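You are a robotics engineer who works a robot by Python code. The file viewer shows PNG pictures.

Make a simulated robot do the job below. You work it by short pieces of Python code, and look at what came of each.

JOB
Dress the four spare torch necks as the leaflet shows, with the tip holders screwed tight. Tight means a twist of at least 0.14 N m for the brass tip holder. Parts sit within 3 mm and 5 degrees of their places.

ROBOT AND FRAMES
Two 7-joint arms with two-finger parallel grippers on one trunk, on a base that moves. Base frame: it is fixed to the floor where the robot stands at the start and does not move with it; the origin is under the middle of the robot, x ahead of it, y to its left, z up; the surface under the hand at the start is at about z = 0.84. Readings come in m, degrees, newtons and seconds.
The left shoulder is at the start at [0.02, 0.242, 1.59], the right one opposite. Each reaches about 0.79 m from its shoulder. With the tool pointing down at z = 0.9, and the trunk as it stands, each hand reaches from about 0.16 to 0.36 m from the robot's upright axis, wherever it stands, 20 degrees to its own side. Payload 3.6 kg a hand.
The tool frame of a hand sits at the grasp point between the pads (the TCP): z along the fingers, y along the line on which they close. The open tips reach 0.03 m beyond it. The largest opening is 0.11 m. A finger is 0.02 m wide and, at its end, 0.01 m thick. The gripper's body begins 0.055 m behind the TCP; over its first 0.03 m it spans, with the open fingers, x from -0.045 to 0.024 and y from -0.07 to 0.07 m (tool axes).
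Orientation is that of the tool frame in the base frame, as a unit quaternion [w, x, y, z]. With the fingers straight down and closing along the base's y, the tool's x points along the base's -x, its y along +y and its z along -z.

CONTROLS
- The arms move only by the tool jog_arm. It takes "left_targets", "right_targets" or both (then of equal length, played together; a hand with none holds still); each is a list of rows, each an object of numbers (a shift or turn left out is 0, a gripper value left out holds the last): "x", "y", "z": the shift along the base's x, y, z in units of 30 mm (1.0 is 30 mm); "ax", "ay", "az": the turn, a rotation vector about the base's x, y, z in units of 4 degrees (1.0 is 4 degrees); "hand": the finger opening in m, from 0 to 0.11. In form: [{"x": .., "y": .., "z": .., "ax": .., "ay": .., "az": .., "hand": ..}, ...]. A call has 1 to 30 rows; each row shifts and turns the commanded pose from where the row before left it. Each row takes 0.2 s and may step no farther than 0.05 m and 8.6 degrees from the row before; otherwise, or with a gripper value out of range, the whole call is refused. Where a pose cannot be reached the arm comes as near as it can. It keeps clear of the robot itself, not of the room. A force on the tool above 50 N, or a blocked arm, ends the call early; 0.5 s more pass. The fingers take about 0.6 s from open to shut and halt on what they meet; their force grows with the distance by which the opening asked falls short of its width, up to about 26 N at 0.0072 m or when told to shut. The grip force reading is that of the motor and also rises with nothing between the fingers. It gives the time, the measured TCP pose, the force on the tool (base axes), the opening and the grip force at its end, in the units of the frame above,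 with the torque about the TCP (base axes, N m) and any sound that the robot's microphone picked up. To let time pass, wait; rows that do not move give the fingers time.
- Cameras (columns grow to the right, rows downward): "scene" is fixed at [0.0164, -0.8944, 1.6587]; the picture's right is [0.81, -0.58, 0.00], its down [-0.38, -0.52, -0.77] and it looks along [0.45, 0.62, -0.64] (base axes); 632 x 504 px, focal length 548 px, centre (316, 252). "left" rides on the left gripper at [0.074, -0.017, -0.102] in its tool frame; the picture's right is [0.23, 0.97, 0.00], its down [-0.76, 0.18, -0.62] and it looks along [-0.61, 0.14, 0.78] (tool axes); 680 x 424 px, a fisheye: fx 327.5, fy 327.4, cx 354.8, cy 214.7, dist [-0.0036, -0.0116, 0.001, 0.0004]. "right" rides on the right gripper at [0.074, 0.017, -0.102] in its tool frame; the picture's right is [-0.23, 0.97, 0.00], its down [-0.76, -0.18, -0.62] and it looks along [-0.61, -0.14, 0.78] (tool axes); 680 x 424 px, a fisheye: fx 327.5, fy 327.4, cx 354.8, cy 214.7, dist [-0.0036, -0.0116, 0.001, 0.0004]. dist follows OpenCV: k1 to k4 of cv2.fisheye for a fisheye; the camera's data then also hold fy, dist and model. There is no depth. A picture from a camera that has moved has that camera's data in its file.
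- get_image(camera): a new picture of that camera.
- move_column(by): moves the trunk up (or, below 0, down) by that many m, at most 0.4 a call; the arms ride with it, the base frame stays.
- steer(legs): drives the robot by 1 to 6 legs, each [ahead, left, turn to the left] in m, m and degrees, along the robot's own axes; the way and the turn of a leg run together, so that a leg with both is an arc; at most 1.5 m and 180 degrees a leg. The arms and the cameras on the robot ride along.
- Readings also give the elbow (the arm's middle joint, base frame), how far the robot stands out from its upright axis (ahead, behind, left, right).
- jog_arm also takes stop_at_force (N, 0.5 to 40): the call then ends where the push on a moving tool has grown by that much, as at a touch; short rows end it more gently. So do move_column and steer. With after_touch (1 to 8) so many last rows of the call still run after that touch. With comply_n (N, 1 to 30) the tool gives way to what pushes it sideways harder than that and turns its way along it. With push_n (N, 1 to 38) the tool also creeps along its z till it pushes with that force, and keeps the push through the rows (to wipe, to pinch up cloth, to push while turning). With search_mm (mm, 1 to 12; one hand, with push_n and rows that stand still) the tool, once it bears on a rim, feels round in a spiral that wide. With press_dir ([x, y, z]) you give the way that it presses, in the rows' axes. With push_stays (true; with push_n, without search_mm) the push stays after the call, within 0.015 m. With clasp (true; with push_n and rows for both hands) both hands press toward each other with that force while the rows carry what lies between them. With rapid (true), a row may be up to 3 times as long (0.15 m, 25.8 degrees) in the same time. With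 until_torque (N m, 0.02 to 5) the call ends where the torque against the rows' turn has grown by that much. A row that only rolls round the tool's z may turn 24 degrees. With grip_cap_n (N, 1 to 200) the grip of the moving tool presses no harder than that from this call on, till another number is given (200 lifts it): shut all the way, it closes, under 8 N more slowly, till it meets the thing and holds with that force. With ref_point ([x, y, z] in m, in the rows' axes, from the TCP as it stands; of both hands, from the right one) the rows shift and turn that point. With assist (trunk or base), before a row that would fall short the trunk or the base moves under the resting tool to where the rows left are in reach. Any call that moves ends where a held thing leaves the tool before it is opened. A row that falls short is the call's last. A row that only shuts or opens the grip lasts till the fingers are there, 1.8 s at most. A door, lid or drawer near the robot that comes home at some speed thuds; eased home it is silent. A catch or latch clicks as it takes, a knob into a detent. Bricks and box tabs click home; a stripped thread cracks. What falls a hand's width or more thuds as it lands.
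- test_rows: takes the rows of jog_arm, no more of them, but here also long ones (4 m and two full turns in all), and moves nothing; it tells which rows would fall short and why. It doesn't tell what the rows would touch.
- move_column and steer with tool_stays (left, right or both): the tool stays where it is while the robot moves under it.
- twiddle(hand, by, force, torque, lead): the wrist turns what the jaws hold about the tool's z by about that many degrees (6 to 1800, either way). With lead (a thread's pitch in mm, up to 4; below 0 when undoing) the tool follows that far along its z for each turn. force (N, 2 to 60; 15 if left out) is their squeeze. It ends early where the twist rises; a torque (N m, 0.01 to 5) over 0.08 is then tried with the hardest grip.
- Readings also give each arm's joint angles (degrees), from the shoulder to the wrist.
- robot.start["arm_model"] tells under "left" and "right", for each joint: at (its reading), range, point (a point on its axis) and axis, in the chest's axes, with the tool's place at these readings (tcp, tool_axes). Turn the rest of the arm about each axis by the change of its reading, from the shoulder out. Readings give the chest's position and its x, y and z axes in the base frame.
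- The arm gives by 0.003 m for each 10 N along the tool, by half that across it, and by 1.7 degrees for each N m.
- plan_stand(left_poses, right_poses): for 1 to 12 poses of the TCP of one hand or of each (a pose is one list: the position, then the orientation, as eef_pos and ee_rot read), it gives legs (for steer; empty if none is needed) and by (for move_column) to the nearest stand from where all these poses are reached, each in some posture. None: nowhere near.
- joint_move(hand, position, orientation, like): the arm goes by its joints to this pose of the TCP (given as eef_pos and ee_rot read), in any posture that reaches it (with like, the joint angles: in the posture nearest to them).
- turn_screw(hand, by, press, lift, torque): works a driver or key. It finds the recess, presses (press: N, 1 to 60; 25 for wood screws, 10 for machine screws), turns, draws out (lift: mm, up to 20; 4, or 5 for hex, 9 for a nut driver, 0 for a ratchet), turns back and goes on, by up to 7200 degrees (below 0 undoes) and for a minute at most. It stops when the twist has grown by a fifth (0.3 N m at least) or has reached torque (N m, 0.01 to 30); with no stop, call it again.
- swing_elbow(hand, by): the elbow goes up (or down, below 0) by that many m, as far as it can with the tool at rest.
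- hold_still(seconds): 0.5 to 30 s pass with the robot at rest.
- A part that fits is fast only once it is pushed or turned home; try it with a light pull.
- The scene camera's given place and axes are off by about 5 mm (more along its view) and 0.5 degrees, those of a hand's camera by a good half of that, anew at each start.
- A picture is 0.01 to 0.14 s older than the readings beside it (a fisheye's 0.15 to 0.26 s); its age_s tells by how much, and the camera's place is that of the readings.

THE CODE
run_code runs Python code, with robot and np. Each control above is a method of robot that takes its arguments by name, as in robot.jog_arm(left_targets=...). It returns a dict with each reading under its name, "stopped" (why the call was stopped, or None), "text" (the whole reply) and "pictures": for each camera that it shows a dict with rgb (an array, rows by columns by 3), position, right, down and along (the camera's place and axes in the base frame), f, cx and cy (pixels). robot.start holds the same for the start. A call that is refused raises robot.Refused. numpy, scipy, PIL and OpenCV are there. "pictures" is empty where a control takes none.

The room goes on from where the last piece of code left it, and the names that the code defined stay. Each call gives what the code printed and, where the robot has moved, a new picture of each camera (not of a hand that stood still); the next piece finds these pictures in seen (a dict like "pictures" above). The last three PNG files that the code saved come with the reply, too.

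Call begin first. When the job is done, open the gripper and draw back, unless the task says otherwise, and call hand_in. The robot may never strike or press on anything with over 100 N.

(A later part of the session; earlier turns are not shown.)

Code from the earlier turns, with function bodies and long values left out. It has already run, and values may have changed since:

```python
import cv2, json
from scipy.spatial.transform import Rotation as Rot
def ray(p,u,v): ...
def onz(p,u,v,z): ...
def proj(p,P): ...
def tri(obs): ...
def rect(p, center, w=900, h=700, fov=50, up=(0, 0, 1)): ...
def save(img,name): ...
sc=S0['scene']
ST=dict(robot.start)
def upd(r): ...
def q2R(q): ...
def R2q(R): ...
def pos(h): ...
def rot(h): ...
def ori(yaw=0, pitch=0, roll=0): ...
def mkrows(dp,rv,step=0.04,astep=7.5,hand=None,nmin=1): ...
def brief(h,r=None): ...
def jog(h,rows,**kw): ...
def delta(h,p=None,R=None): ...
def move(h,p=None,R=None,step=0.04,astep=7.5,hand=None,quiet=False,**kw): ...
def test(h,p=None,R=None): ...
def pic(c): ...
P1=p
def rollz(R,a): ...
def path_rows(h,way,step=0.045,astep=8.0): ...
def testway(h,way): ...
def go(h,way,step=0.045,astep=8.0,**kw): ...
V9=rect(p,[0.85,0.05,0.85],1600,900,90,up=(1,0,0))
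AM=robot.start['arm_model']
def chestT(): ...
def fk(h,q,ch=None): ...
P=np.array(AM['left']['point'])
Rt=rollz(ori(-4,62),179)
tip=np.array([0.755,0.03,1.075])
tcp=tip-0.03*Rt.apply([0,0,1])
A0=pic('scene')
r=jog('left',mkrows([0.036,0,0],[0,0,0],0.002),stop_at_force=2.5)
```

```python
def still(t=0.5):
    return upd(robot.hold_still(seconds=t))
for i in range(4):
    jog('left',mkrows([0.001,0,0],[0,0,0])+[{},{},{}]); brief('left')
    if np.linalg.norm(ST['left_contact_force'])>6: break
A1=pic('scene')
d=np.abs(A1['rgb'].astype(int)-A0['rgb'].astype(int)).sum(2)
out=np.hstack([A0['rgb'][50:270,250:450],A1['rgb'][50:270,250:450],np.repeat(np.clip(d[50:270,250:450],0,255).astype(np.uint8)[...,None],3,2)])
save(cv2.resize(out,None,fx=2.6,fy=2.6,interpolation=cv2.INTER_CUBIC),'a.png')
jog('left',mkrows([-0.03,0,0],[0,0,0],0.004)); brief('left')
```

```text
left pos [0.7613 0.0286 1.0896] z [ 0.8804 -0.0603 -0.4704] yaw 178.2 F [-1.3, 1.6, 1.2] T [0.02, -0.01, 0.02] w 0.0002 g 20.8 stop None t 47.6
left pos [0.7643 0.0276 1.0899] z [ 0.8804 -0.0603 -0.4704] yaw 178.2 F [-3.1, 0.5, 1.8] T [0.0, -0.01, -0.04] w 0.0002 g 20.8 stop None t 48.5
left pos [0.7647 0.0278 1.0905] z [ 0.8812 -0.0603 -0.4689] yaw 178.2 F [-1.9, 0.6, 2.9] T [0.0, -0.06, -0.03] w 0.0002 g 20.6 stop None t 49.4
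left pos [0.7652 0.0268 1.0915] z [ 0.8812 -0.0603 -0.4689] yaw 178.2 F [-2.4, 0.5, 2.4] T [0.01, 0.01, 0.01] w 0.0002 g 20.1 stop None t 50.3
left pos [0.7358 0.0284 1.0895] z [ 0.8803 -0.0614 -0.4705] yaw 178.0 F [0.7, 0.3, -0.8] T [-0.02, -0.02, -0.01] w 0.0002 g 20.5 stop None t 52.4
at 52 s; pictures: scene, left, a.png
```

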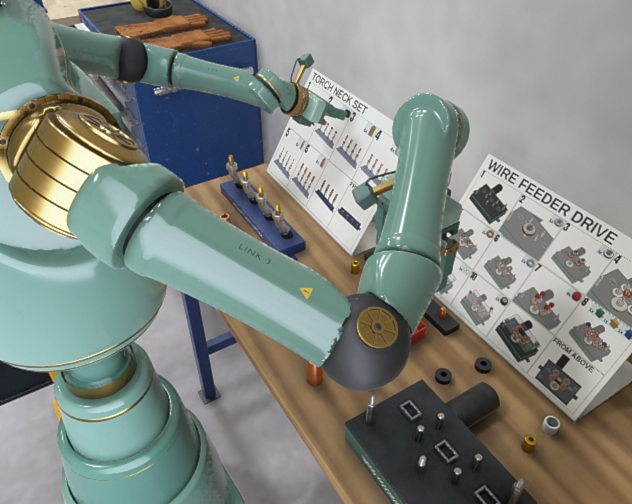

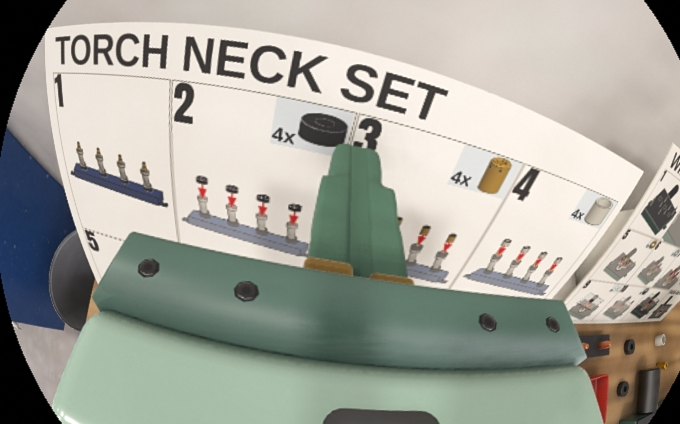

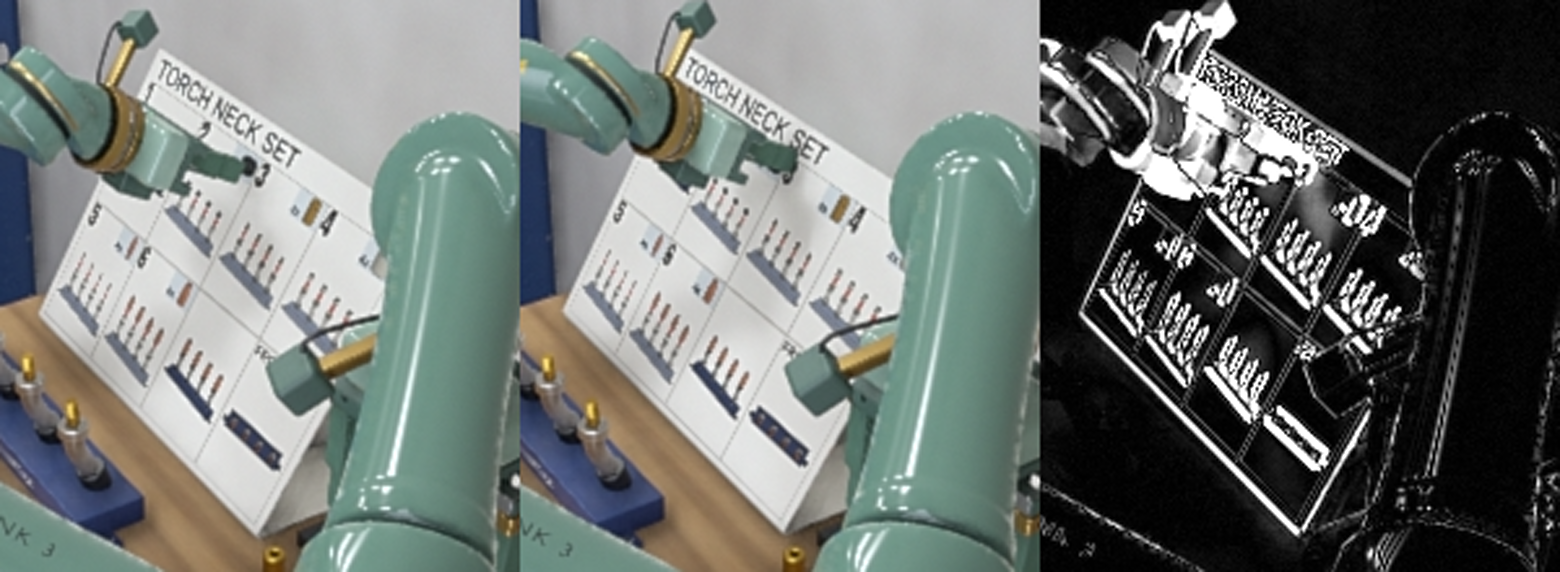

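```python
go('left',[([0.62,0.05,1.2],None),([0.60,0.05,1.25],rollz(ori(0,50),90)),([0.58,0.05,1.2],ori(0,40)),([0.50,0.1,1.15],ori(0,0))])
move('left',hand=0.05)
move('right',[0.40,-0.52,1.12],ori(0,0),hand=0.05)
A2=pic('scene')
def overlay(p,h,sc_=3):
    img=cv2.resize(p['rgb'],None,fx=sc_,fy=sc_,interpolation=cv2.INTER_CUBIC).copy()
    return img
img=overlay(A2,'right')
def draw_pts(img,p,pts,k,col=(255,0,0),r=None):
    for i,P in enumerate(pts):
        uv=(proj(p,P)+0.5)*k-0.5
        cv2.circle(img,tuple(int(x) for x in uv),3,col,-1)
        if r:
            dist=(np.array(P)-p['position'])@p['along']
            cv2.circle(img,tuple(int(x) for x in uv),int(r*p['f']/dist*k),col,1)
for h in('left','right'):
    p_,R_,o=fk(h,ST[h+'_joint angles'])
    pts=[o[i][0]@np.array(AM[h]['point'][i])+o[i][1] for i in range(7)]
    draw_pts(img,A2,pts[2:],3,r=0.05)
    draw_pts(img,A2,[p_,p_+R_@[0,0,0.03],p_+R_@[0,0,-0.055],p_+R_@[0,0,-0.1],p_+R_@[0.074,0.017*(1 if h=='right' else -1),-0.102]],3,(255,255,0))
save(img,'a.png')
```

```text
left pos [0.4996 0.1009 1.1484] z [ 0.004  0.002 -1.   ] yaw -0.0 F [0.2, 1.0, -0.5] T [-0.01, -0.01, 0.03] w 0.0002 g 20.6 stop None t 59.9
left pos [0.5006 0.101  1.1498] z [ 0.002  0.002 -1.   ] yaw -0.0 F [0.8, -0.3, -0.3] T [-0.01, 0.01, -0.01] w 0.0495 g 0.1 stop None t 60.6
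right pos [ 0.4002 -0.5182  1.1198] z [ 0.  0. -1.] yaw -0.2 F [-0.7, -0.3, 0.3] T [-0.03, 0.01, 0.02] w 0.0502 g 0.0 stop None t 61.7
at 62 s; pictures: scene, right, left, a.png
```

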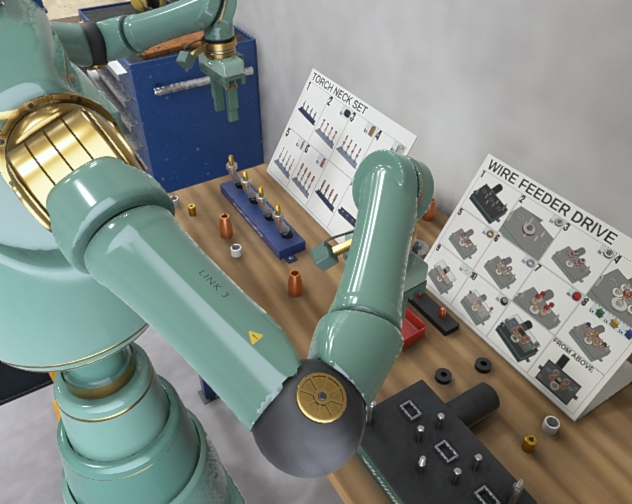

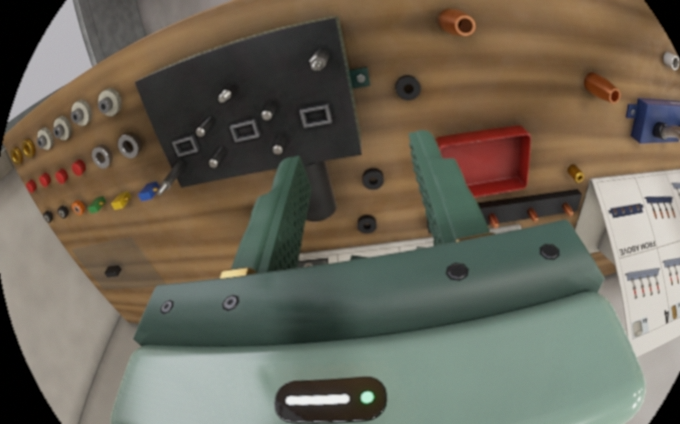

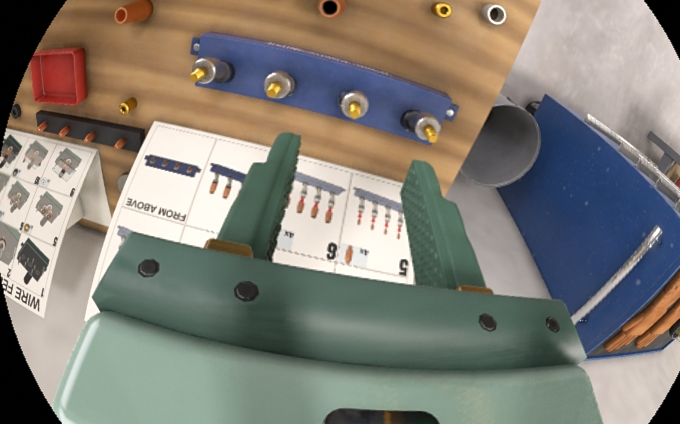

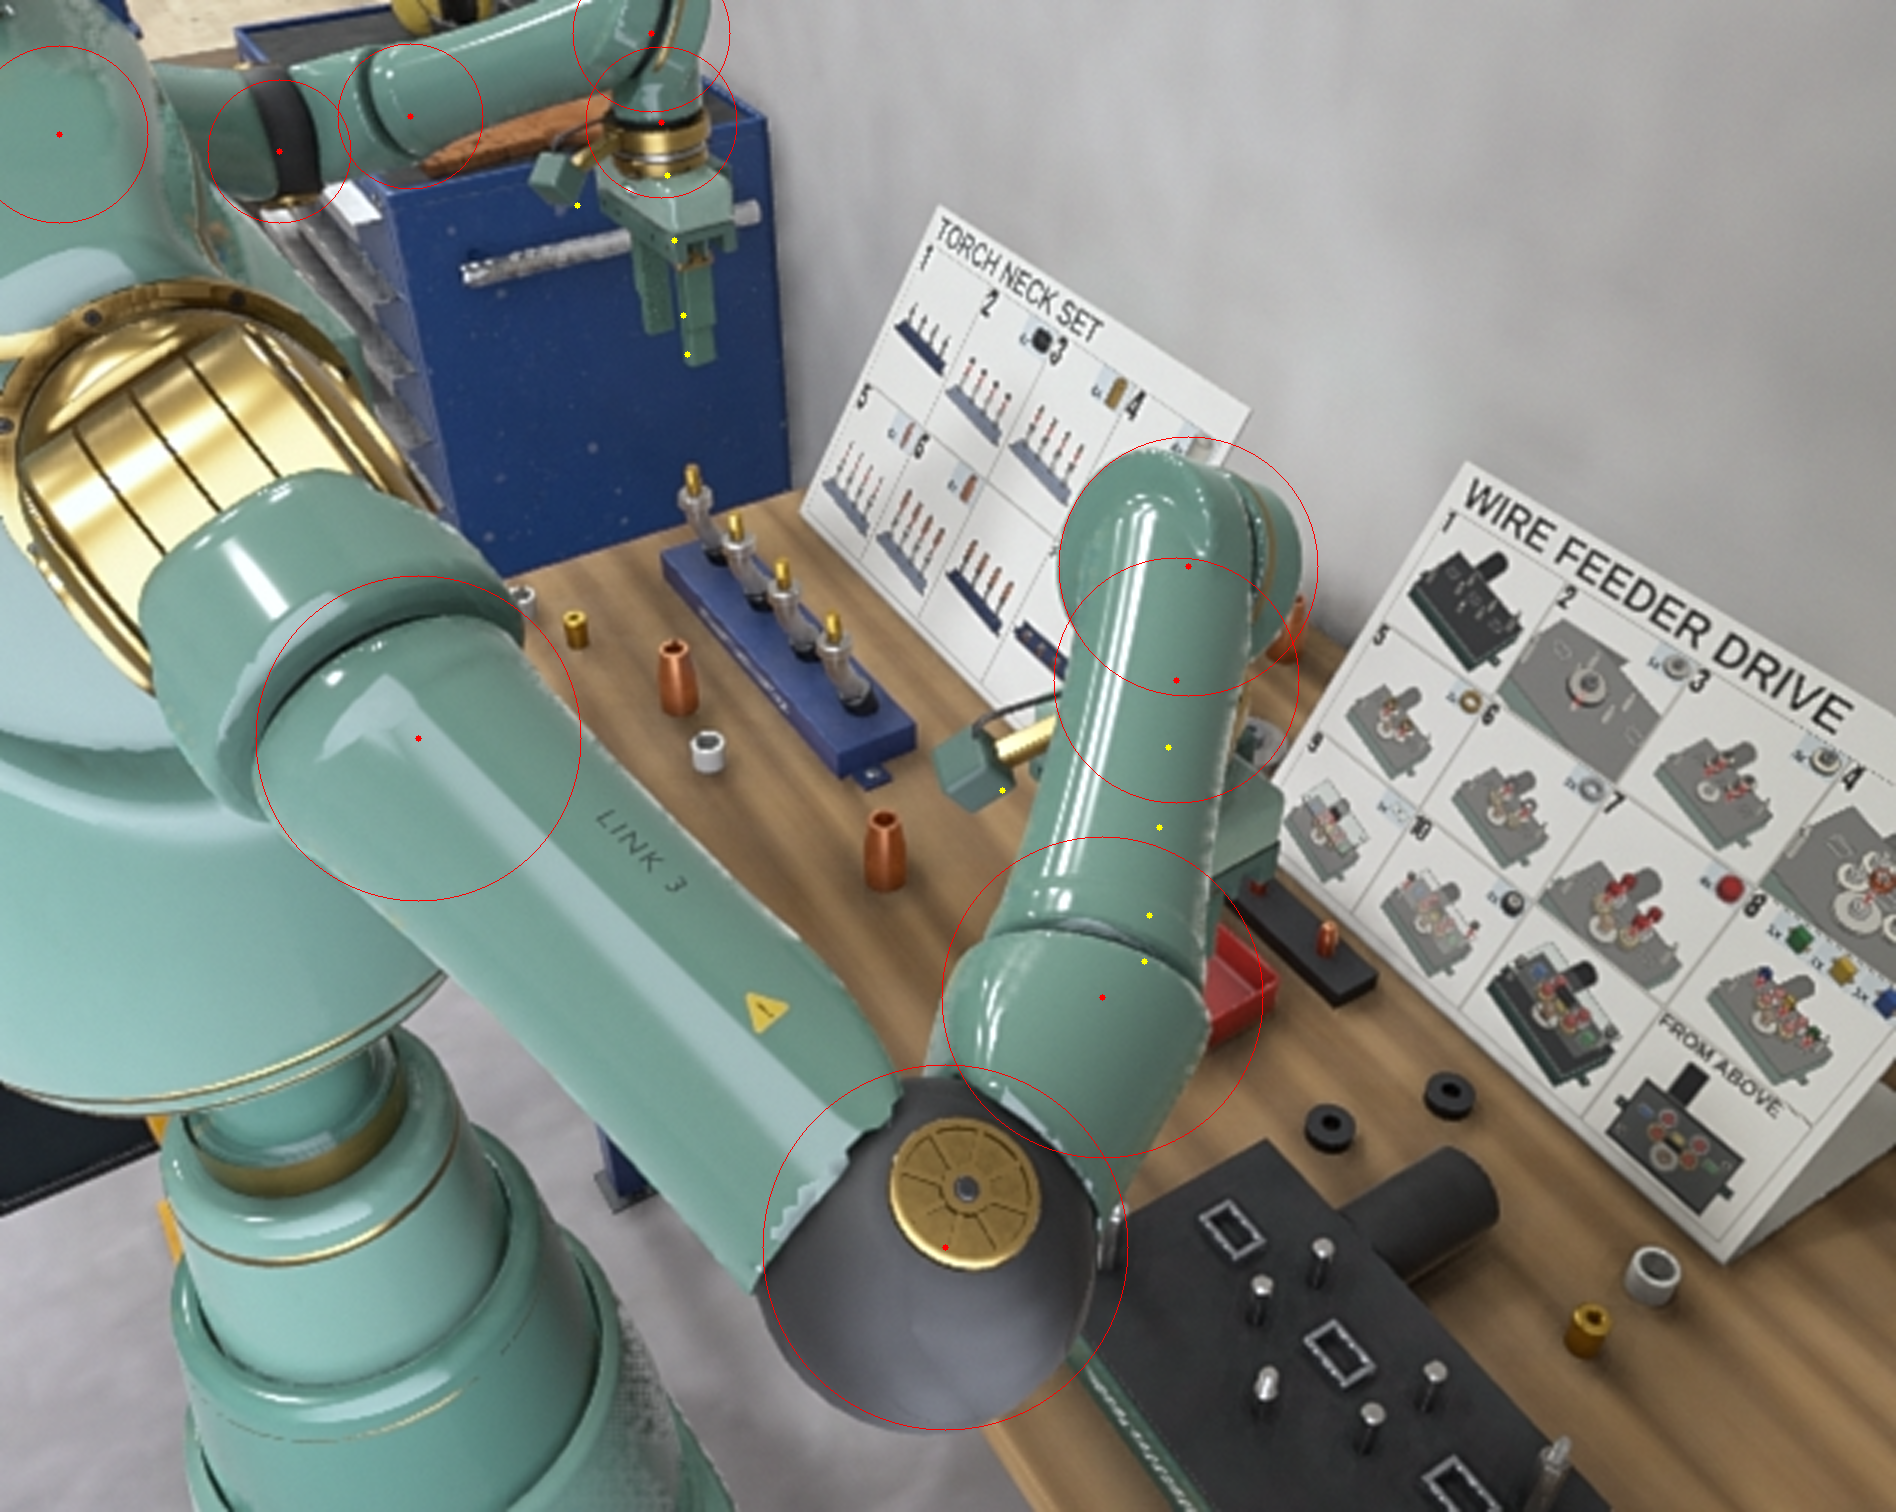

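```python
def snap(h):
    r=upd(robot.get_image(camera=h)); p=dict(r['pictures'][h])
    p['tcp']=pos(h); p['R']=rot(h).as_matrix(); p['w']=ST[h+'_grip_width']; p['hand']=h
    return p
r=robot.get_image(camera='left'); print(r.keys(), r['text'])
CAL=[]
poses=[([0.50,0.08,1.06],ori(0,0)),([0.47,0.16,1.05],ori(-35,5)),([0.50,0.19,1.05],ori(-70,0)),([0.55,0.17,1.05],ori(-100,0)),([0.56,0.08,1.08],ori(-60,15)),
       ([0.56,0.05,1.07],ori(-10,25)),([0.47,0.05,1.05],ori(-10,30)),([0.48,-0.02,1.05],ori(25,10)),([0.54,-0.04,1.06],ori(50,0)),([0.45,0.05,1.05],ori(10,-12)),([0.55,0.08,1.10],ori(0,-15)),([0.52,0.10,1.06],ori(0,10,20)),([0.52,0.06,1.06],ori(0,10,-20))]
testway('left',poses[:7]); 
```

```text
dict_keys(['stopped', 'text', 'taken', 'pictures']) taken
every row is in reach
at 62 s; pictures: scene
```

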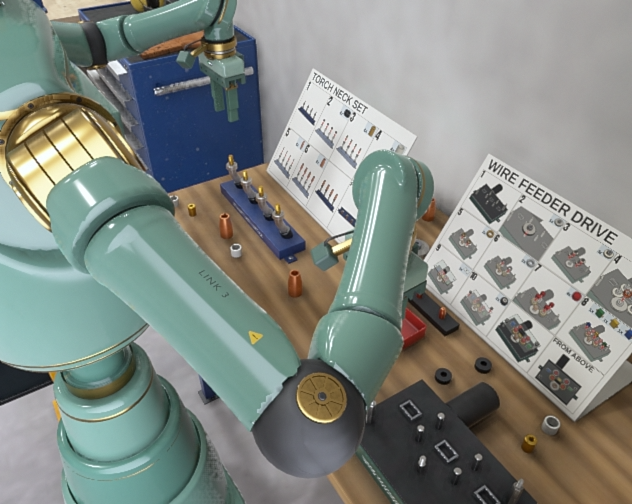

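```python
def snap(h,wait=True):
    if wait: still(0.5)
    r=robot.get_image(camera=h); p=dict(r['pictures'][h])
    p['tcp']=pos(h); p['R']=rot(h).as_matrix(); p['w']=ST[h+'_grip_width']; p['hand']=h
    return p
move('left',hand=0.11,quiet=True)
for P_,R_ in poses:
    move('left',P_,R_,quiet=True)
    p=snap('left'); CAL.append(p)
    print(p['tcp'],p['R'].T@(p['position']-p['tcp']),p['R'].T@p['along'],p['R'].T@p['right'],ST['left_elbow'],ST['stopped'])
sheet=np.vstack([np.hstack([c['rgb'] for c in CAL[i:i+3]]) for i in (0,3,6,9)])
save(sheet,'a.png')
```

```text
[0.4975 0.0774 1.062 ] [ 0.073  -0.0164 -0.1026] [-0.6044  0.1402  0.7843] [0.2268 0.974  0.0004] [0.2855, 0.2669, 1.1852] None
[0.4717 0.1619 1.0495] [ 0.073  -0.0182 -0.1028] [-0.6092  0.1385  0.7808] [0.226  0.9742 0.0035] [0.2119, 0.3071, 1.1732] None
[0.5    0.1894 1.0498] [ 0.0743 -0.0186 -0.1027] [-0.6086  0.1421  0.7807] [ 0.2256  0.9742 -0.0014] [0.2357, 0.2929, 1.1787] None
[0.551  0.1696 1.0511] [ 0.0728 -0.0197 -0.1027] [-0.6078  0.1416  0.7814] [0.228  0.9737 0.0008] [0.2784, 0.249, 1.1706] None
[0.5583 0.0813 1.079 ] [ 0.0735 -0.0162 -0.1019] [-0.6055  0.1411  0.7832] [0.2271 0.9739 0.0002] [0.2881, 0.2301, 1.1591] None
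[0.5601 0.0488 1.069 ] [ 0.0737 -0.0165 -0.1043] [-0.6066  0.141   0.7824] [0.2285 0.9735 0.0017] [0.2527, 0.1901, 1.1143] None
[0.4704 0.0506 1.051 ] [ 0.0746 -0.0167 -0.1018] [-0.6086  0.1418  0.7808] [ 0.2252  0.9742 -0.0015] [0.1657, 0.2237, 1.0956] None
[ 0.4791 -0.0205  1.0493] [ 0.0738 -0.0169 -0.1029] [-0.6074  0.141   0.7818] [0.2277 0.9737 0.0013] [0.3232, 0.2185, 1.1917] None
[ 0.5406 -0.0401  1.0595] [ 0.0741 -0.0161 -0.1024] [-0.6065  0.139   0.7829] [0.2261 0.974  0.0024] [0.3522, 0.1823, 1.2142] None
[0.4497 0.0513 1.0503] [ 0.0752 -0.016  -0.1012] [-0.6059  0.1424  0.7826] [ 0.2272  0.9739 -0.0013] [0.2928, 0.2705, 1.2032] None
[0.5502 0.0788 1.0995] [ 0.0742 -0.0171 -0.102 ] [-0.6061  0.141   0.7828] [ 0.2253  0.9742 -0.001 ] [0.3548, 0.233, 1.2545] None
[0.5184 0.1007 1.0595] [ 0.0721 -0.018  -0.1033] [-0.6059  0.1433  0.7825] [ 0.2285  0.9735 -0.0014] [0.3085, 0.2645, 1.2178] None
[0.5222 0.059  1.0615] [ 0.0746 -0.0151 -0.1028] [-0.6083  0.1406  0.7812] [0.2267 0.974  0.0013] [0.2566, 0.2879, 1.1843] None
at 89 s; pictures: scene, left
```

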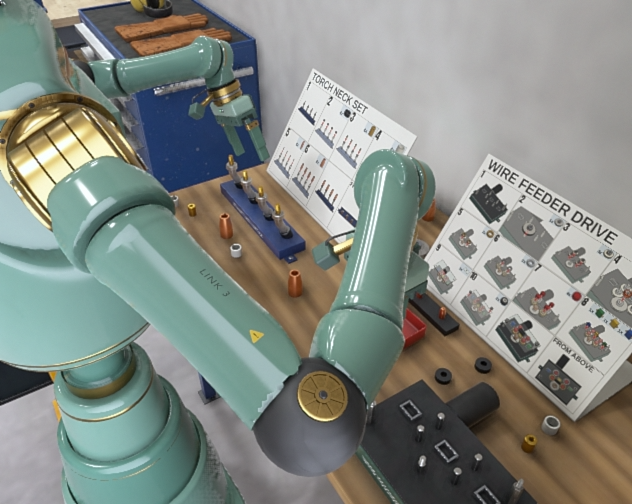

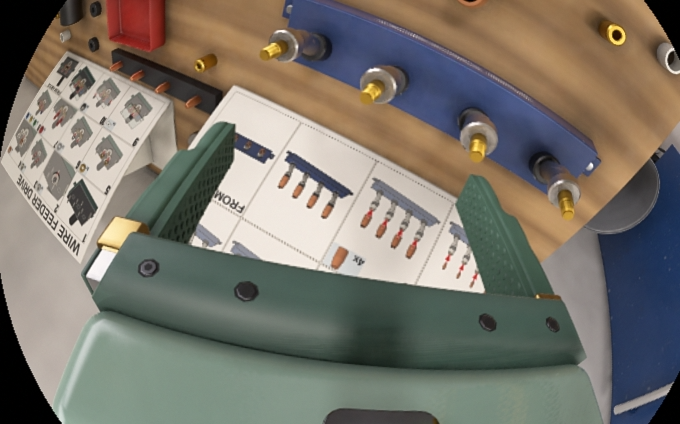

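```python
from scipy.optimize import least_squares
def grip_mask_left():
    m=np.full((424,680),255,np.uint8)
    cv2.fillPoly(m,[np.array([(0,424),(0,330),(70,260),(95,215),(165,140),(215,112),(243,118),(243,170),(200,238),(330,265),(480,285),(448,205),(465,165),(492,172),(560,280),(600,340),(680,424)])],0)
    yy,xx=np.mgrid[:424,:680]; m[np.hypot(xx-354.8,yy-214.7)>335]=0
    return m
MK=grip_mask_left()
sift=cv2.SIFT_create(contrastThreshold=0.02,enable_precise_upscale=True) if 'enable_precise_upscale' in (cv2.SIFT_create.__doc__ or '') else cv2.SIFT_create(contrastThreshold=0.02)
print(cv2.__version__)
def rays(p,uv):
    x=(uv[:,0]-p['cx'])/p['f']; y=(uv[:,1]-p['cy'])/p['fy']; td=np.hypot(x,y); k=p['dist']; th=td.copy()
    for _ in range(8):
        t2=th*th; th-=(th*(1+k[0]*t2+k[1]*t2**2+k[2]*t2**3+k[3]*t2**4)-td)/(1+3*k[0]*t2+5*k[1]*t2**2+7*k[2]*t2**3+9*k[3]*t2**4)
    s_=np.sin(th)/np.maximum(td,1e-12)
    return np.stack([x*s_,y*s_,np.cos(th)],1)
def camR(p): 
    M=np.stack([p['right'],p['down'],p['along']],1); U,_,Vt=np.linalg.svd(M); return U@Vt
def feats(p,mk):
    g=cv2.cvtColor(p['rgb'],cv2.COLOR_RGB2GRAY)
    kp,de=sift.detectAndCompute(g,mk); uv=np.array([k.pt for k in kp]); return uv,de,np.array([k.size for k in kp])
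def tracks_of(C,mk,thr=0.004):
    F=[feats(p,mk) for p in C]; D=[rays(p,f[0])@camR(p).T for p,f in zip(C,F)]
    par={}
    def find(a):
        while par.setdefault(a,a)!=a: a=par[a]
        return a
    bf=cv2.BFMatcher()
    for i in range(len(C)):
        for j in range(i+1,len(C)):
            for m,n in bf.knnMatch(F[i][1],F[j][1],k=2):
                if m.distance<0.75*n.distance and F[i][2][m.queryIdx]<12:
                    d1=D[i][m.queryIdx]; d2=D[j][m.trainIdx]; b=C[j]['position']-C[i]['position']; n_=np.cross(d1,d2)
                    if np.linalg.norm(n_)<0.02: continue
                    if abs(b@n_)/np.linalg.norm(n_)<thr: par[find((i,m.queryIdx))]=find((j,m.trainIdx))
    T={}
    for a in list(par): T.setdefault(find(a),[]).append(a)
    out=[]
    for t in T.values():
        if len(set(a[0] for a in t))!=len(t) or len(t)<3: continue
        X,e=tri([(C[i],*F[i][0][k]) for i,k in t])
        if max(e)<0.005 and 0.8<X[2]<1.2 and 0.3<X[0]<0.95: out.append([(i,F[i][0][k]) for i,k in t])
    return out
TR=tracks_of(CAL,MK); print(len(TR),sum(map(len,TR)),np.bincount([i for t in TR for i,_ in t]))
def bundle(C,TR,sp=0.0007,sr=0.001,spx=0.4):
    ci=np.array([i for t in TR for i,_ in t]); ti=np.array([k for k,t in enumerate(TR) for _ in t]); uv=np.array([u for t in TR for _,u in t])
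    dc=rays(C[0],uv); R0=np.array([camR(p) for p in C]); O0=np.array([p['position'] for p in C]); n=len(C)
    W=np.ones(len(ci))
    def solve(x):
        Rm=Rot.from_rotvec(x[3:6]).as_matrix(); e=x[6:].reshape(n,6)
        Rc=Rot.from_rotvec(e[:,3:]).as_matrix()@R0@Rm; O=O0+R0@x[:3]+e[:,:3]
        d=np.einsum('nij,nj->ni',Rc[ci],dc); M=(np.eye(3)-d[:,:,None]*d[:,None,:])*W[:,None,None]**2
        A=np.zeros((len(TR),3,3)); b=np.zeros((len(TR),3)); np.add.at(A,ti,M); np.add.at(b,ti,np.einsum('nij,nj->ni',M,O[ci]))
        X=np.linalg.solve(A+1e-12*np.eye(3),b[...,None])[...,0]; v=X[ti]-O[ci]; v/=np.linalg.norm(v,axis=1)[:,None]
        return (v-d)*327.5,e,X
    def res(x):
        r,e,X=solve(x); return np.concatenate([(r*W[:,None]).ravel()/spx,e[:,:3].ravel()/sp,e[:,3:].ravel()/sr,x[:3]/0.003,x[3:6]/0.005])
    x=np.zeros(6+6*n)
    for it in range(5):
        o=least_squares(res,x,x_scale=0.001); x=o.x; r,e,X=solve(x); a=np.linalg.norm(r,axis=1); W=1/np.sqrt(1+(a/0.7)**2)
    cov=np.linalg.inv(o.jac.T@o.jac)
    print('median px',np.median(a),'t',x[:3]*1000,'r',np.degrees(x[3:6]),'sd',np.sqrt(np.diag(cov))[:3]*1000,np.degrees(np.sqrt(np.diag(cov))[3:6]))
    return x,e,X
x,e,X=bundle(CAL,TR)
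for p,ee in zip(CAL,e):
    nom=p['tcp']+p['R']@[0.0738,-0.017,-0.1025]
    print(ee[:3]*1000,np.degrees(ee[3:]),(nom-p['position'])*1000)
```

```text
4.12.0
220 801 [101  25  23  25  73 114 103  42  28  39  50  61 117]
median px 0.1989538845047062 t [ 0.8535 -0.9368  1.4275] r [-0.3023  0.1507 -0.4031] sd [0.5259 0.7365 0.8462] [0.0503 0.0739 0.0741]
[-0.029  -0.1206  0.0884] [ 0.0338  0.0216 -0.0251] [-0.775  -0.5526 -0.1303]
[-0.505   0.7556 -0.1564] [0.0252 0.0286 0.0389] [ 0.0696  1.4525 -0.4067]
[ 0.6039 -0.1808  0.3008] [-0.0279 -0.0271  0.0141] [ 1.6846  0.0919 -0.1732]
[ 0.7615  0.165  -0.3064] [ 0.0134 -0.0211  0.0004] [ 2.832   0.5512 -0.1883]
[-0.7684 -0.4382  0.716 ] [-0.0336  0.0092 -0.0322] [-0.9273  0.0086  0.5341]
[ 0.1888 -0.2868 -0.4794] [0.0724 0.0224 0.0264] [ 0.6088 -0.6006 -1.6691]
[-0.6586 -0.1044  0.1929] [-0.0523  0.0016 -0.0339] [ 0.2913 -0.3282  0.9971]
[-0.087   0.2657 -0.8589] [-0.0164  0.0014  0.0106] [ 0.1396 -0.0251 -0.377 ]
[-0.4276  0.8495  0.0418] [0.0294 0.0282 0.0452] [ 0.897  -0.3308  0.0853]
[ 0.602  -0.447  -0.1913] [-0.0343 -0.0385  0.0046] [ 1.7934 -0.6589  0.9812]
[0.0871 0.5208 0.1595] [-0.0036  0.0117  0.0252] [0.4733 0.0815 0.4017]
[-0.6879  0.1717 -0.0834] [ 0.0312 -0.0117 -0.036 ] [-1.5612  1.3005 -0.707 ]
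[ 0.9203 -1.1505  0.5763] [-0.0541 -0.0265 -0.0234] [ 0.8526 -1.7972  0.5047]
at 89 s; pictures: none, as the robot has not moved
```

```python
CALX={'left':x[:6].copy()}
def fix(p,e=None):
    q=dict(p)
    if p.get('fixed'): return q
    h=p.get('hand','left'); c=CALX.get(h,np.zeros(6)); R0=camR(p)
    Rc=R0@Rot.from_rotvec(c[3:6]).as_matrix(); O=p['position']+R0@c[:3]
    if e is not None: Rc=Rot.from_rotvec(e[3:]).as_matrix()@Rc; O=O+e[:3]
    q.update(position=O,right=Rc[:,0],down=Rc[:,1],along=Rc[:,2],fixed=True); return q
CF=[fix(p,ee) for p,ee in zip(CAL,e)]
MAPX=X.copy()
def zoom(p,c,size=0.08,px=400,up=None):
    d=np.linalg.norm(np.array(c)-p['position'])
    if up is None:
        a=(np.array(c)-p['position'])/d
        up=(0,0,1) if abs(a[2])<0.97 else p['down']
    return rect(p,c,px,px,2*np.degrees(np.arctan(size/2/d)),up=up)
def sheet(vs,n=4):
    ims=[v['rgb'] if isinstance(v,dict) else v for v in vs]
    while len(ims)%n: ims.append(np.zeros_like(ims[0]))
    return np.vstack([np.hstack(ims[i:i+n]) for i in range(0,len(ims),n)])
ZS=[zoom(p,[0.525,0.112,0.945],0.10,380) for p in CF[:12]]
save(sheet(ZS),'a.png')
```

```text
at 89 s; pictures: a.png
```

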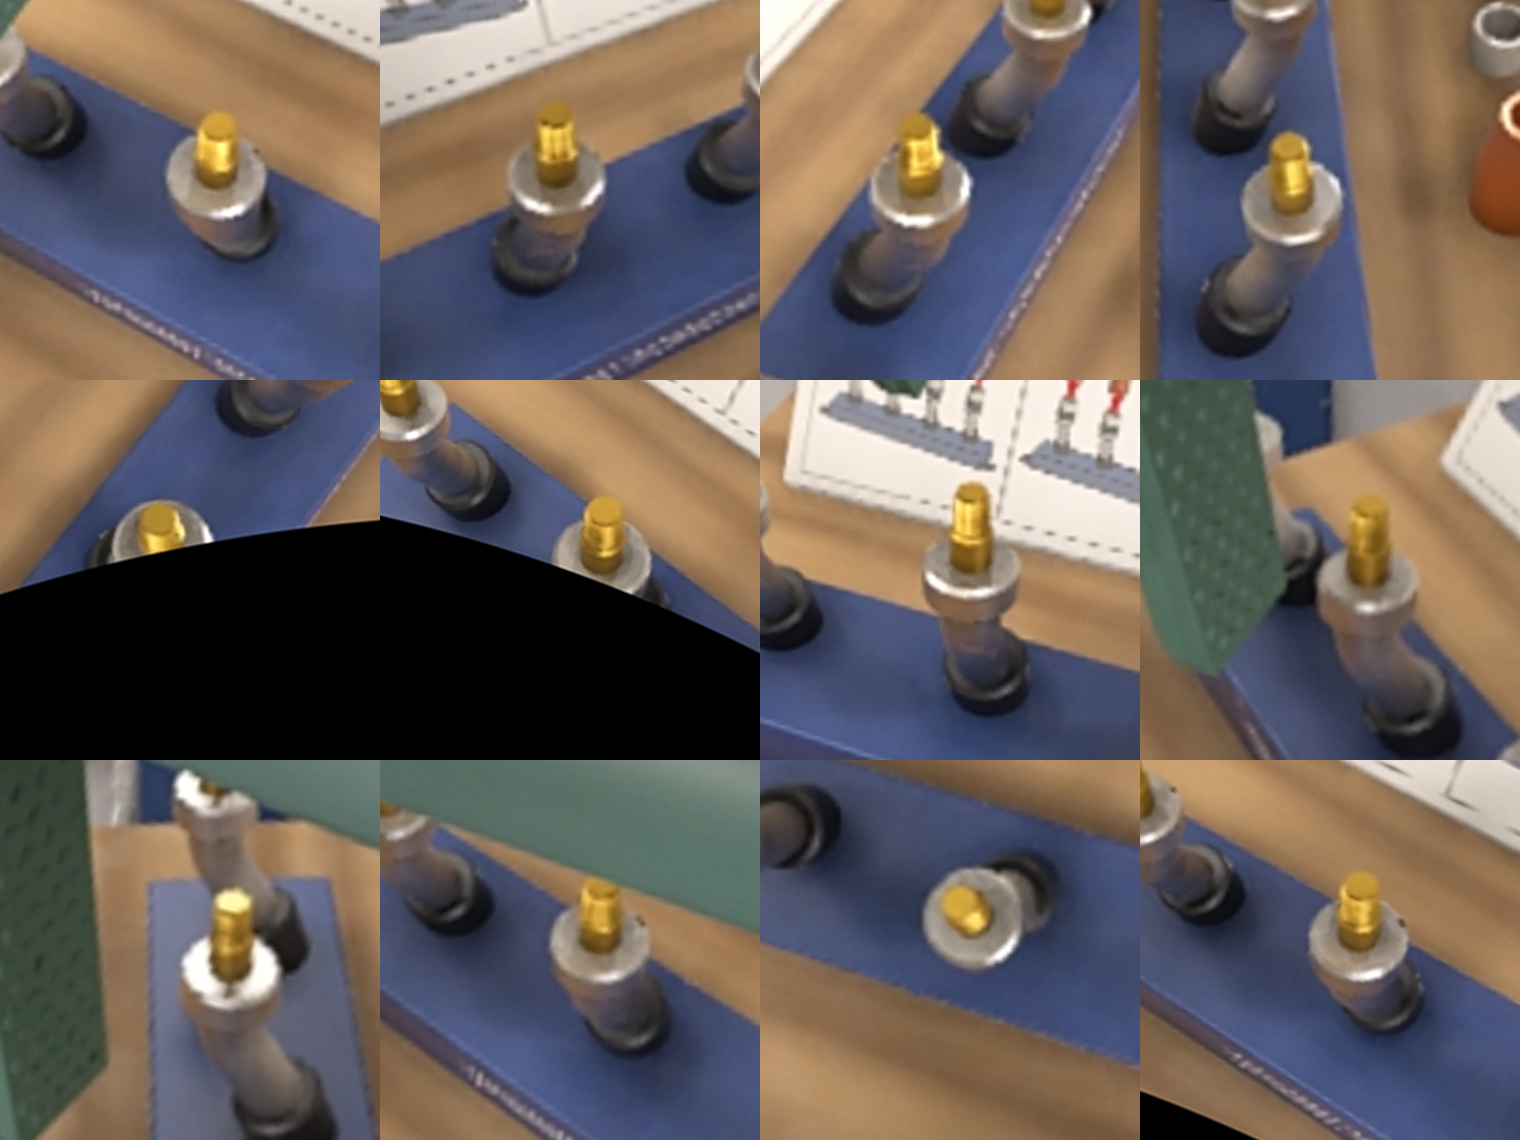

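```python
from scipy.ndimage import map_coordinates, gaussian_filter
def ts(ZS,lst,px=380,n=4): return tri([(ZS[i],u-px*(i%n),v-px*(i//n)) for i,u,v in lst])
print(ts(ZS,[(0,218,127),(1,555,115),(2,915,127),(3,1289,146),(6,972,492),(8,232,899),(10,960,900),(11,1361,886)]))
print(ts(ZS,[(0,216,175),(1,557,175),(2,921,183),(3,1292,200),(10,972,917)]))
def samp(p,uv):
    if 'f32' not in p: p['f32']=p['rgb'].astype(np.float32)
    sh=uv.shape[:-1]; a=uv.reshape(-1,2)
    return np.stack([map_coordinates(p['f32'][...,c],[a[:,1],a[:,0]],order=1,mode='nearest') for c in range(3)],-1).reshape(*sh,3)
def edge_pts(p,uv,nr,rng=2.5,thr=6):
    t=np.arange(-rng-1,rng+1.01,0.25)
    S=samp(p,uv[:,None,:]+t[None,:,None]*nr[:,None,:])
    from scipy.ndimage import gaussian_filter1d
    G=np.linalg.norm(gaussian_filter1d(S,2.5,axis=1,order=1,mode='nearest'),axis=2)*4
    Gw=G*np.exp(-0.5*(t/(rng*1.2))**2)[None]; Gw[:,:4]=0; Gw[:,-4:]=0
    k=Gw.argmax(1); i=np.arange(len(k))
    for _ in range(3):
        k=np.clip(k+(G[i,np.minimum(k+1,len(t)-1)]>G[i,k])*1-(G[i,np.maximum(k-1,0)]>G[i,k])*1,1,len(t)-2)
    g0,g1,g2=G[i,k-1],G[i,k],G[i,k+1]; den=g0-2*g1+g2
    off=np.where(den<-1e-6,0.5*(g0-g2)/np.minimum(den,-1e-6),0); tt=t[k]+np.clip(off,-1,1)*0.25
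    ok=(g1>thr)&(np.abs(tt)<=rng)&(uv[:,0]>3)&(uv[:,0]<p['rgb'].shape[1]-4)&(uv[:,1]>3)&(uv[:,1]<p['rgb'].shape[0]-4)
    return uv+tt[:,None]*nr,ok,g1
def circ(c,r,a,ax=None):
    if ax is None: return np.asarray(c)+r*np.stack([np.cos(a),np.sin(a),0*a],1)
    ax=np.asarray(ax)/np.linalg.norm(ax); e1=np.array([1,0,0])-ax*ax[0]; e1/=np.linalg.norm(e1); e2=np.cross(ax,e1)
    return np.asarray(c)+r*(np.cos(a)[:,None]*e1+np.sin(a)[:,None]*e2)
def visible(p,uv):
    m=p.get('mask')
    if m is None:
        if p.get('hand')=='left' and p.get('w',0)>0.1: m=MK
        else: return np.ones(len(uv),bool)
    u=np.clip(uv[:,0].round().astype(int),0,679); v=np.clip(uv[:,1].round().astype(int),0,423); return m[v,u]>0
def fitcirc(views,c,r,arc=(0,360),free=(0,1,2,3),rngs=(3,2,1.5,1.2),ax=None,thr=6,n=48):
    # arc in degrees measured from the direction away from the camera (0 = far side)
    x=np.array([*c,r],float); free=list(free)
    arcs=arc if isinstance(arc,list) else [arc]
    for rng in rngs:
        data=[]
        for p in views:
            a0=np.arctan2(x[1]-p['position'][1],x[0]-p['position'][0])
            a=a0+np.radians(np.concatenate([np.arange(lo,hi,360/n) for lo,hi in arcs]))
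            uv=proj(p,circ(x[:3],x[3],a,ax)); tg=proj(p,circ(x[:3],x[3],a+0.01,ax))-uv
            nr=np.stack([tg[:,1],-tg[:,0]],1); nr/=np.linalg.norm(nr,axis=1)[:,None]
            E,ok,g=edge_pts(p,uv,nr,rng,thr); ok&=visible(p,uv)
            if ok.sum()>3: data.append((p,a[ok],E[ok],nr[ok]))
        def res(y):
            z=x.copy(); z[free]=y
            return np.concatenate([((proj(p,circ(z[:3],z[3],a,ax))-E)*nr).sum(1) for p,a,E,nr in data])
        o=least_squares(res,x[free],loss='cauchy',f_scale=0.4,x_scale=0.001); x[free]=o.x
    return x,float(np.median(np.abs(o.fun))),len(o.fun)
def drawc(v,c,r,col=(0,255,0),ax=None):
    uv=proj(v,circ(c,r,np.linspace(0,2*np.pi,40),ax))
    for a in uv: cv2.circle(v['rgb'],(int(round(a[0])),int(round(a[1]))),1,col,-1)
    return v
```

```text
(array([0.5355, 0.1097, 0.9635]), [0.00028011525986533134, 0.00024214390542791342, 0.0005980283517077285, 0.0006776006361676618, 0.00016567319336694734, 0.0005825338839342138, 0.000685235546551412, 0.0003875806745289891])
(array([0.5352, 0.1094, 0.9389]), [0.0002866416137260872, 0.0002282310503662153, 0.0003492636390753549, 0.00030951234488589227, 0.0003840648766181759])
at 89 s; pictures: none, as the robot has not moved
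```

```python
u_=np.array([np.sin(np.radians(3.8)),np.cos(np.radians(3.8)),0])
NECK=[];vs=[]
for k in range(4):
    c=np.array([0.5353,0.1095,0.939])+u_*0.08*(1-k)
    f1,m1,n1=fitcirc(CF,c,0.0125,arc=(30,330))
    f2,m2,n2=fitcirc(CF,[f1[0],f1[1],0.9635],0.004,arc=(-100,100),rngs=(2,1.5,1.2))
    print(k+1,f1,m1,n1,f2,m2,n2); NECK.append(f1[:2])
    for i in (0,3,6,10):
        v=zoom(CF[i],c+[0,0,0.01],0.06,300); drawc(v,f1[:3],f1[3]); drawc(v,f2[:3],f2[3],(255,0,0)); vs.append(v)
save(sheet(vs),'a.png')
vs=[]
for c in ([0.432,-0.015,0.865],[0.448,0.055,0.88],[0.418,0.18,0.865],[0.394,0.24,0.865]):
    for i in (1,2,6,9): vs.append(zoom(CF[i],c,0.09,300))
save(sheet(vs),'b.png'); ZB=vs
```

```text
1 [0.5404 0.1894 0.9391 0.0135] 0.2838421688708783 324 [0.5405 0.1895 0.9636 0.0042] 0.16297544637708689 213
2 [0.5356 0.1095 0.939  0.0135] 0.24650493560046333 458 [0.5354 0.1096 0.9634 0.0044] 0.20639207589571001 313
3 [0.5307 0.0298 0.939  0.0136] 0.25207190252048073 440 [0.5305 0.0298 0.9634 0.0044] 0.20352079062754047 283
4 [ 0.5258 -0.05    0.939   0.0136] 0.23535537355626018 287 [ 0.5255 -0.0498  0.9637  0.0043] 0.2694149044961399 200
at 89 s; pictures: a.png, b.png
```

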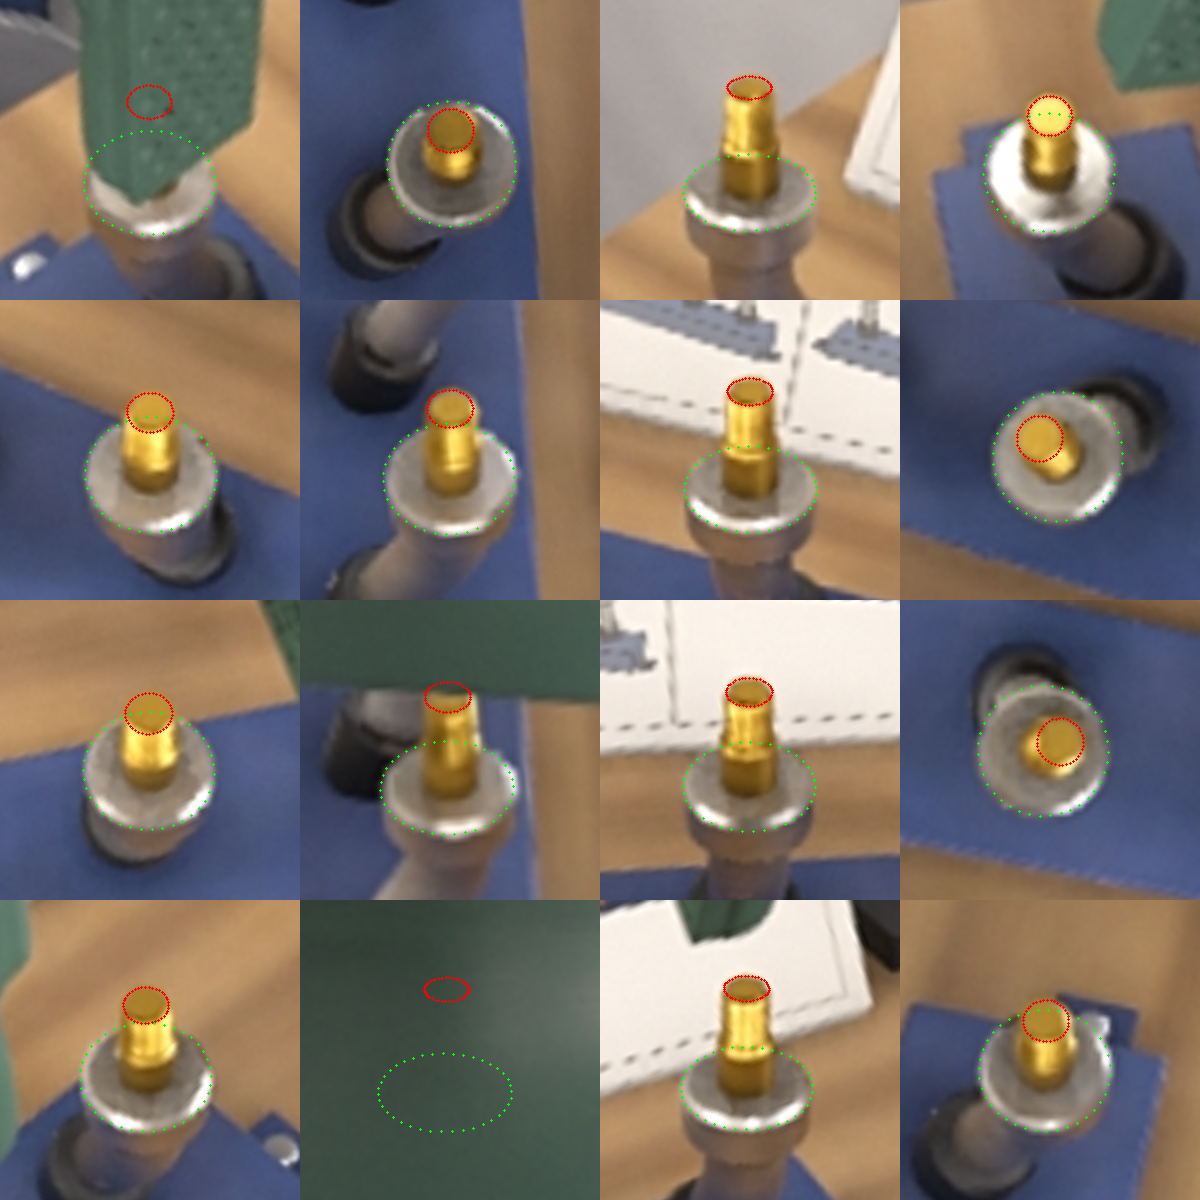

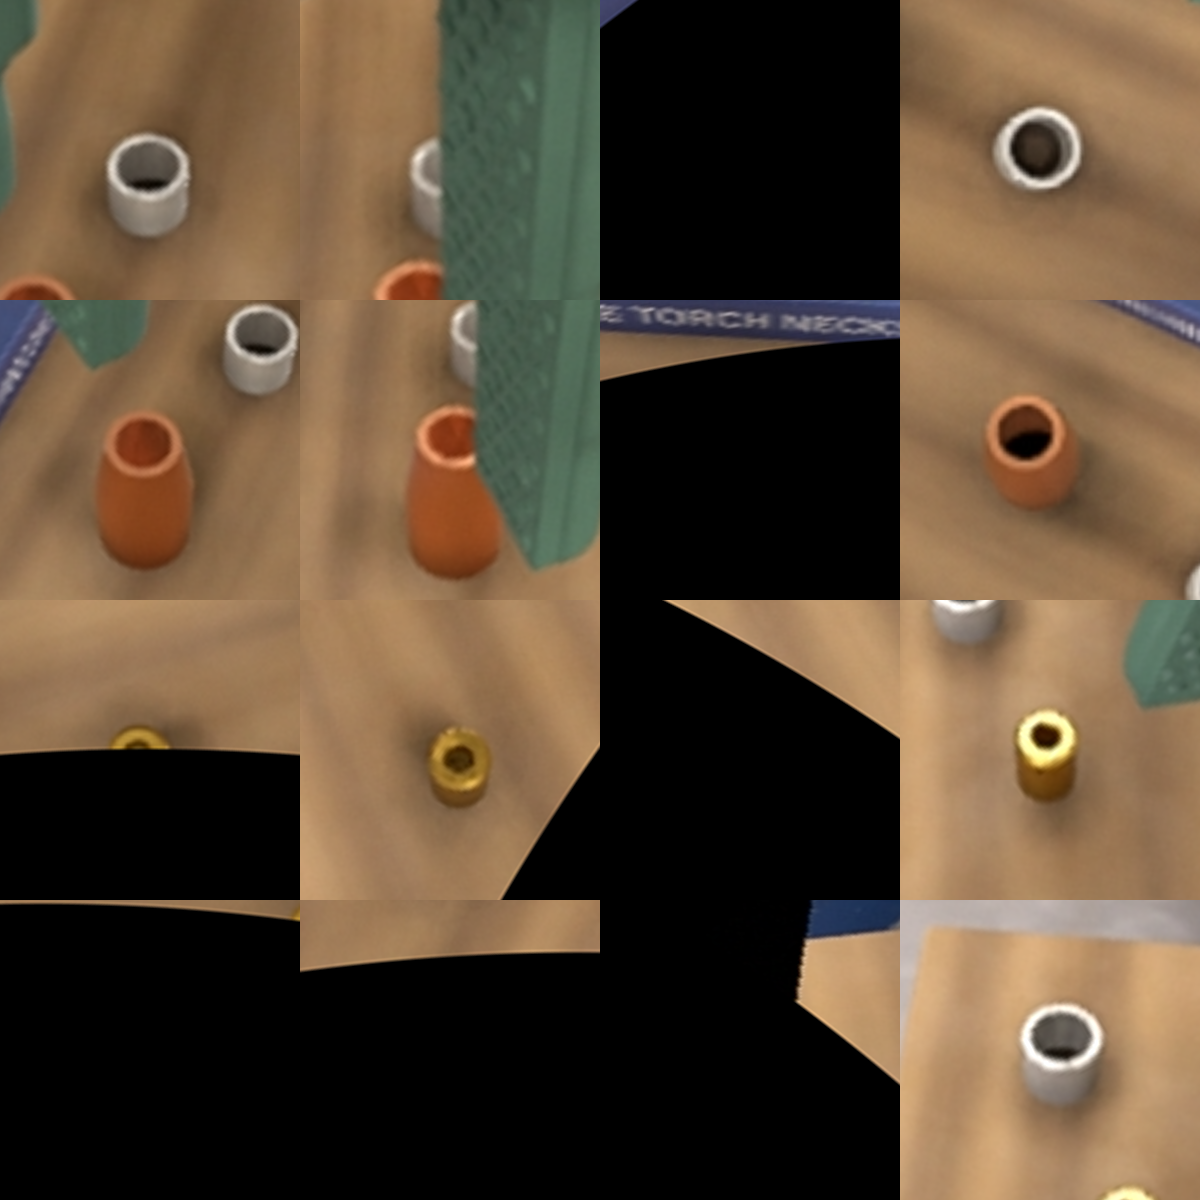

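```python
poses=[([0.42,0.02,1.0],ori(-10,0)),([0.41,0.03,0.975],ori(-10,15)),([0.42,0.08,0.98],ori(-70,0)),([0.43,-0.04,0.98],ori(40,0)),([0.42,0.14,0.97],ori(30,0)),([0.40,0.2,0.96],ori(-10,10)),([0.41,0.24,0.96],ori(-70,0))]
testway('left',poses)
C2=[]
for P_,R_ in poses:
    move('left',P_,R_,quiet=True)
    p=snap('left'); C2.append(p); print(p['tcp'],ST['left_elbow'],ST['stopped'])
def fixavg(p):
    # mean of the two noisy readings of the camera's place
    q=dict(p); sg=-1 if p['hand']=='left' else 1
    nom=p['tcp']+p['R']@[0.0738,0.017*sg,-0.1025]
    q['position']=0.55*p['position']+0.45*nom
    return fix(q)
C2F=[fixavg(p) for p in C2]
vs=[]
for c,ii in (([0.434,-0.016,0.862],(0,1,2,3)),([0.448,0.055,0.88],(0,1,2,3)),([0.418,0.18,0.865],(4,5,6,2))):
    for i in ii: vs.append(zoom(C2F[i],c,0.07,380))
save(sheet(vs),'a.png'); ZB=vs
```

```text
every row is in reach
[0.4205 0.0192 0.9971] [0.2652, 0.2639, 1.1677] None
[0.4086 0.0307 0.9762] [0.2083, 0.2859, 1.1529] None
[0.4207 0.0811 0.9795] [0.241, 0.3056, 1.1951] None
[ 0.4289 -0.0413  0.9816] [0.298, 0.2172, 1.1586] None
[0.4198 0.1421 0.9687] [0.2102, 0.3366, 1.2126] None
[0.4001 0.1976 0.9603] [0.1618, 0.3755, 1.2544] None
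[0.4095 0.2424 0.9613] [0.177, 0.3705, 1.2616] None
at 105 s; pictures: scene, left, a.png
```

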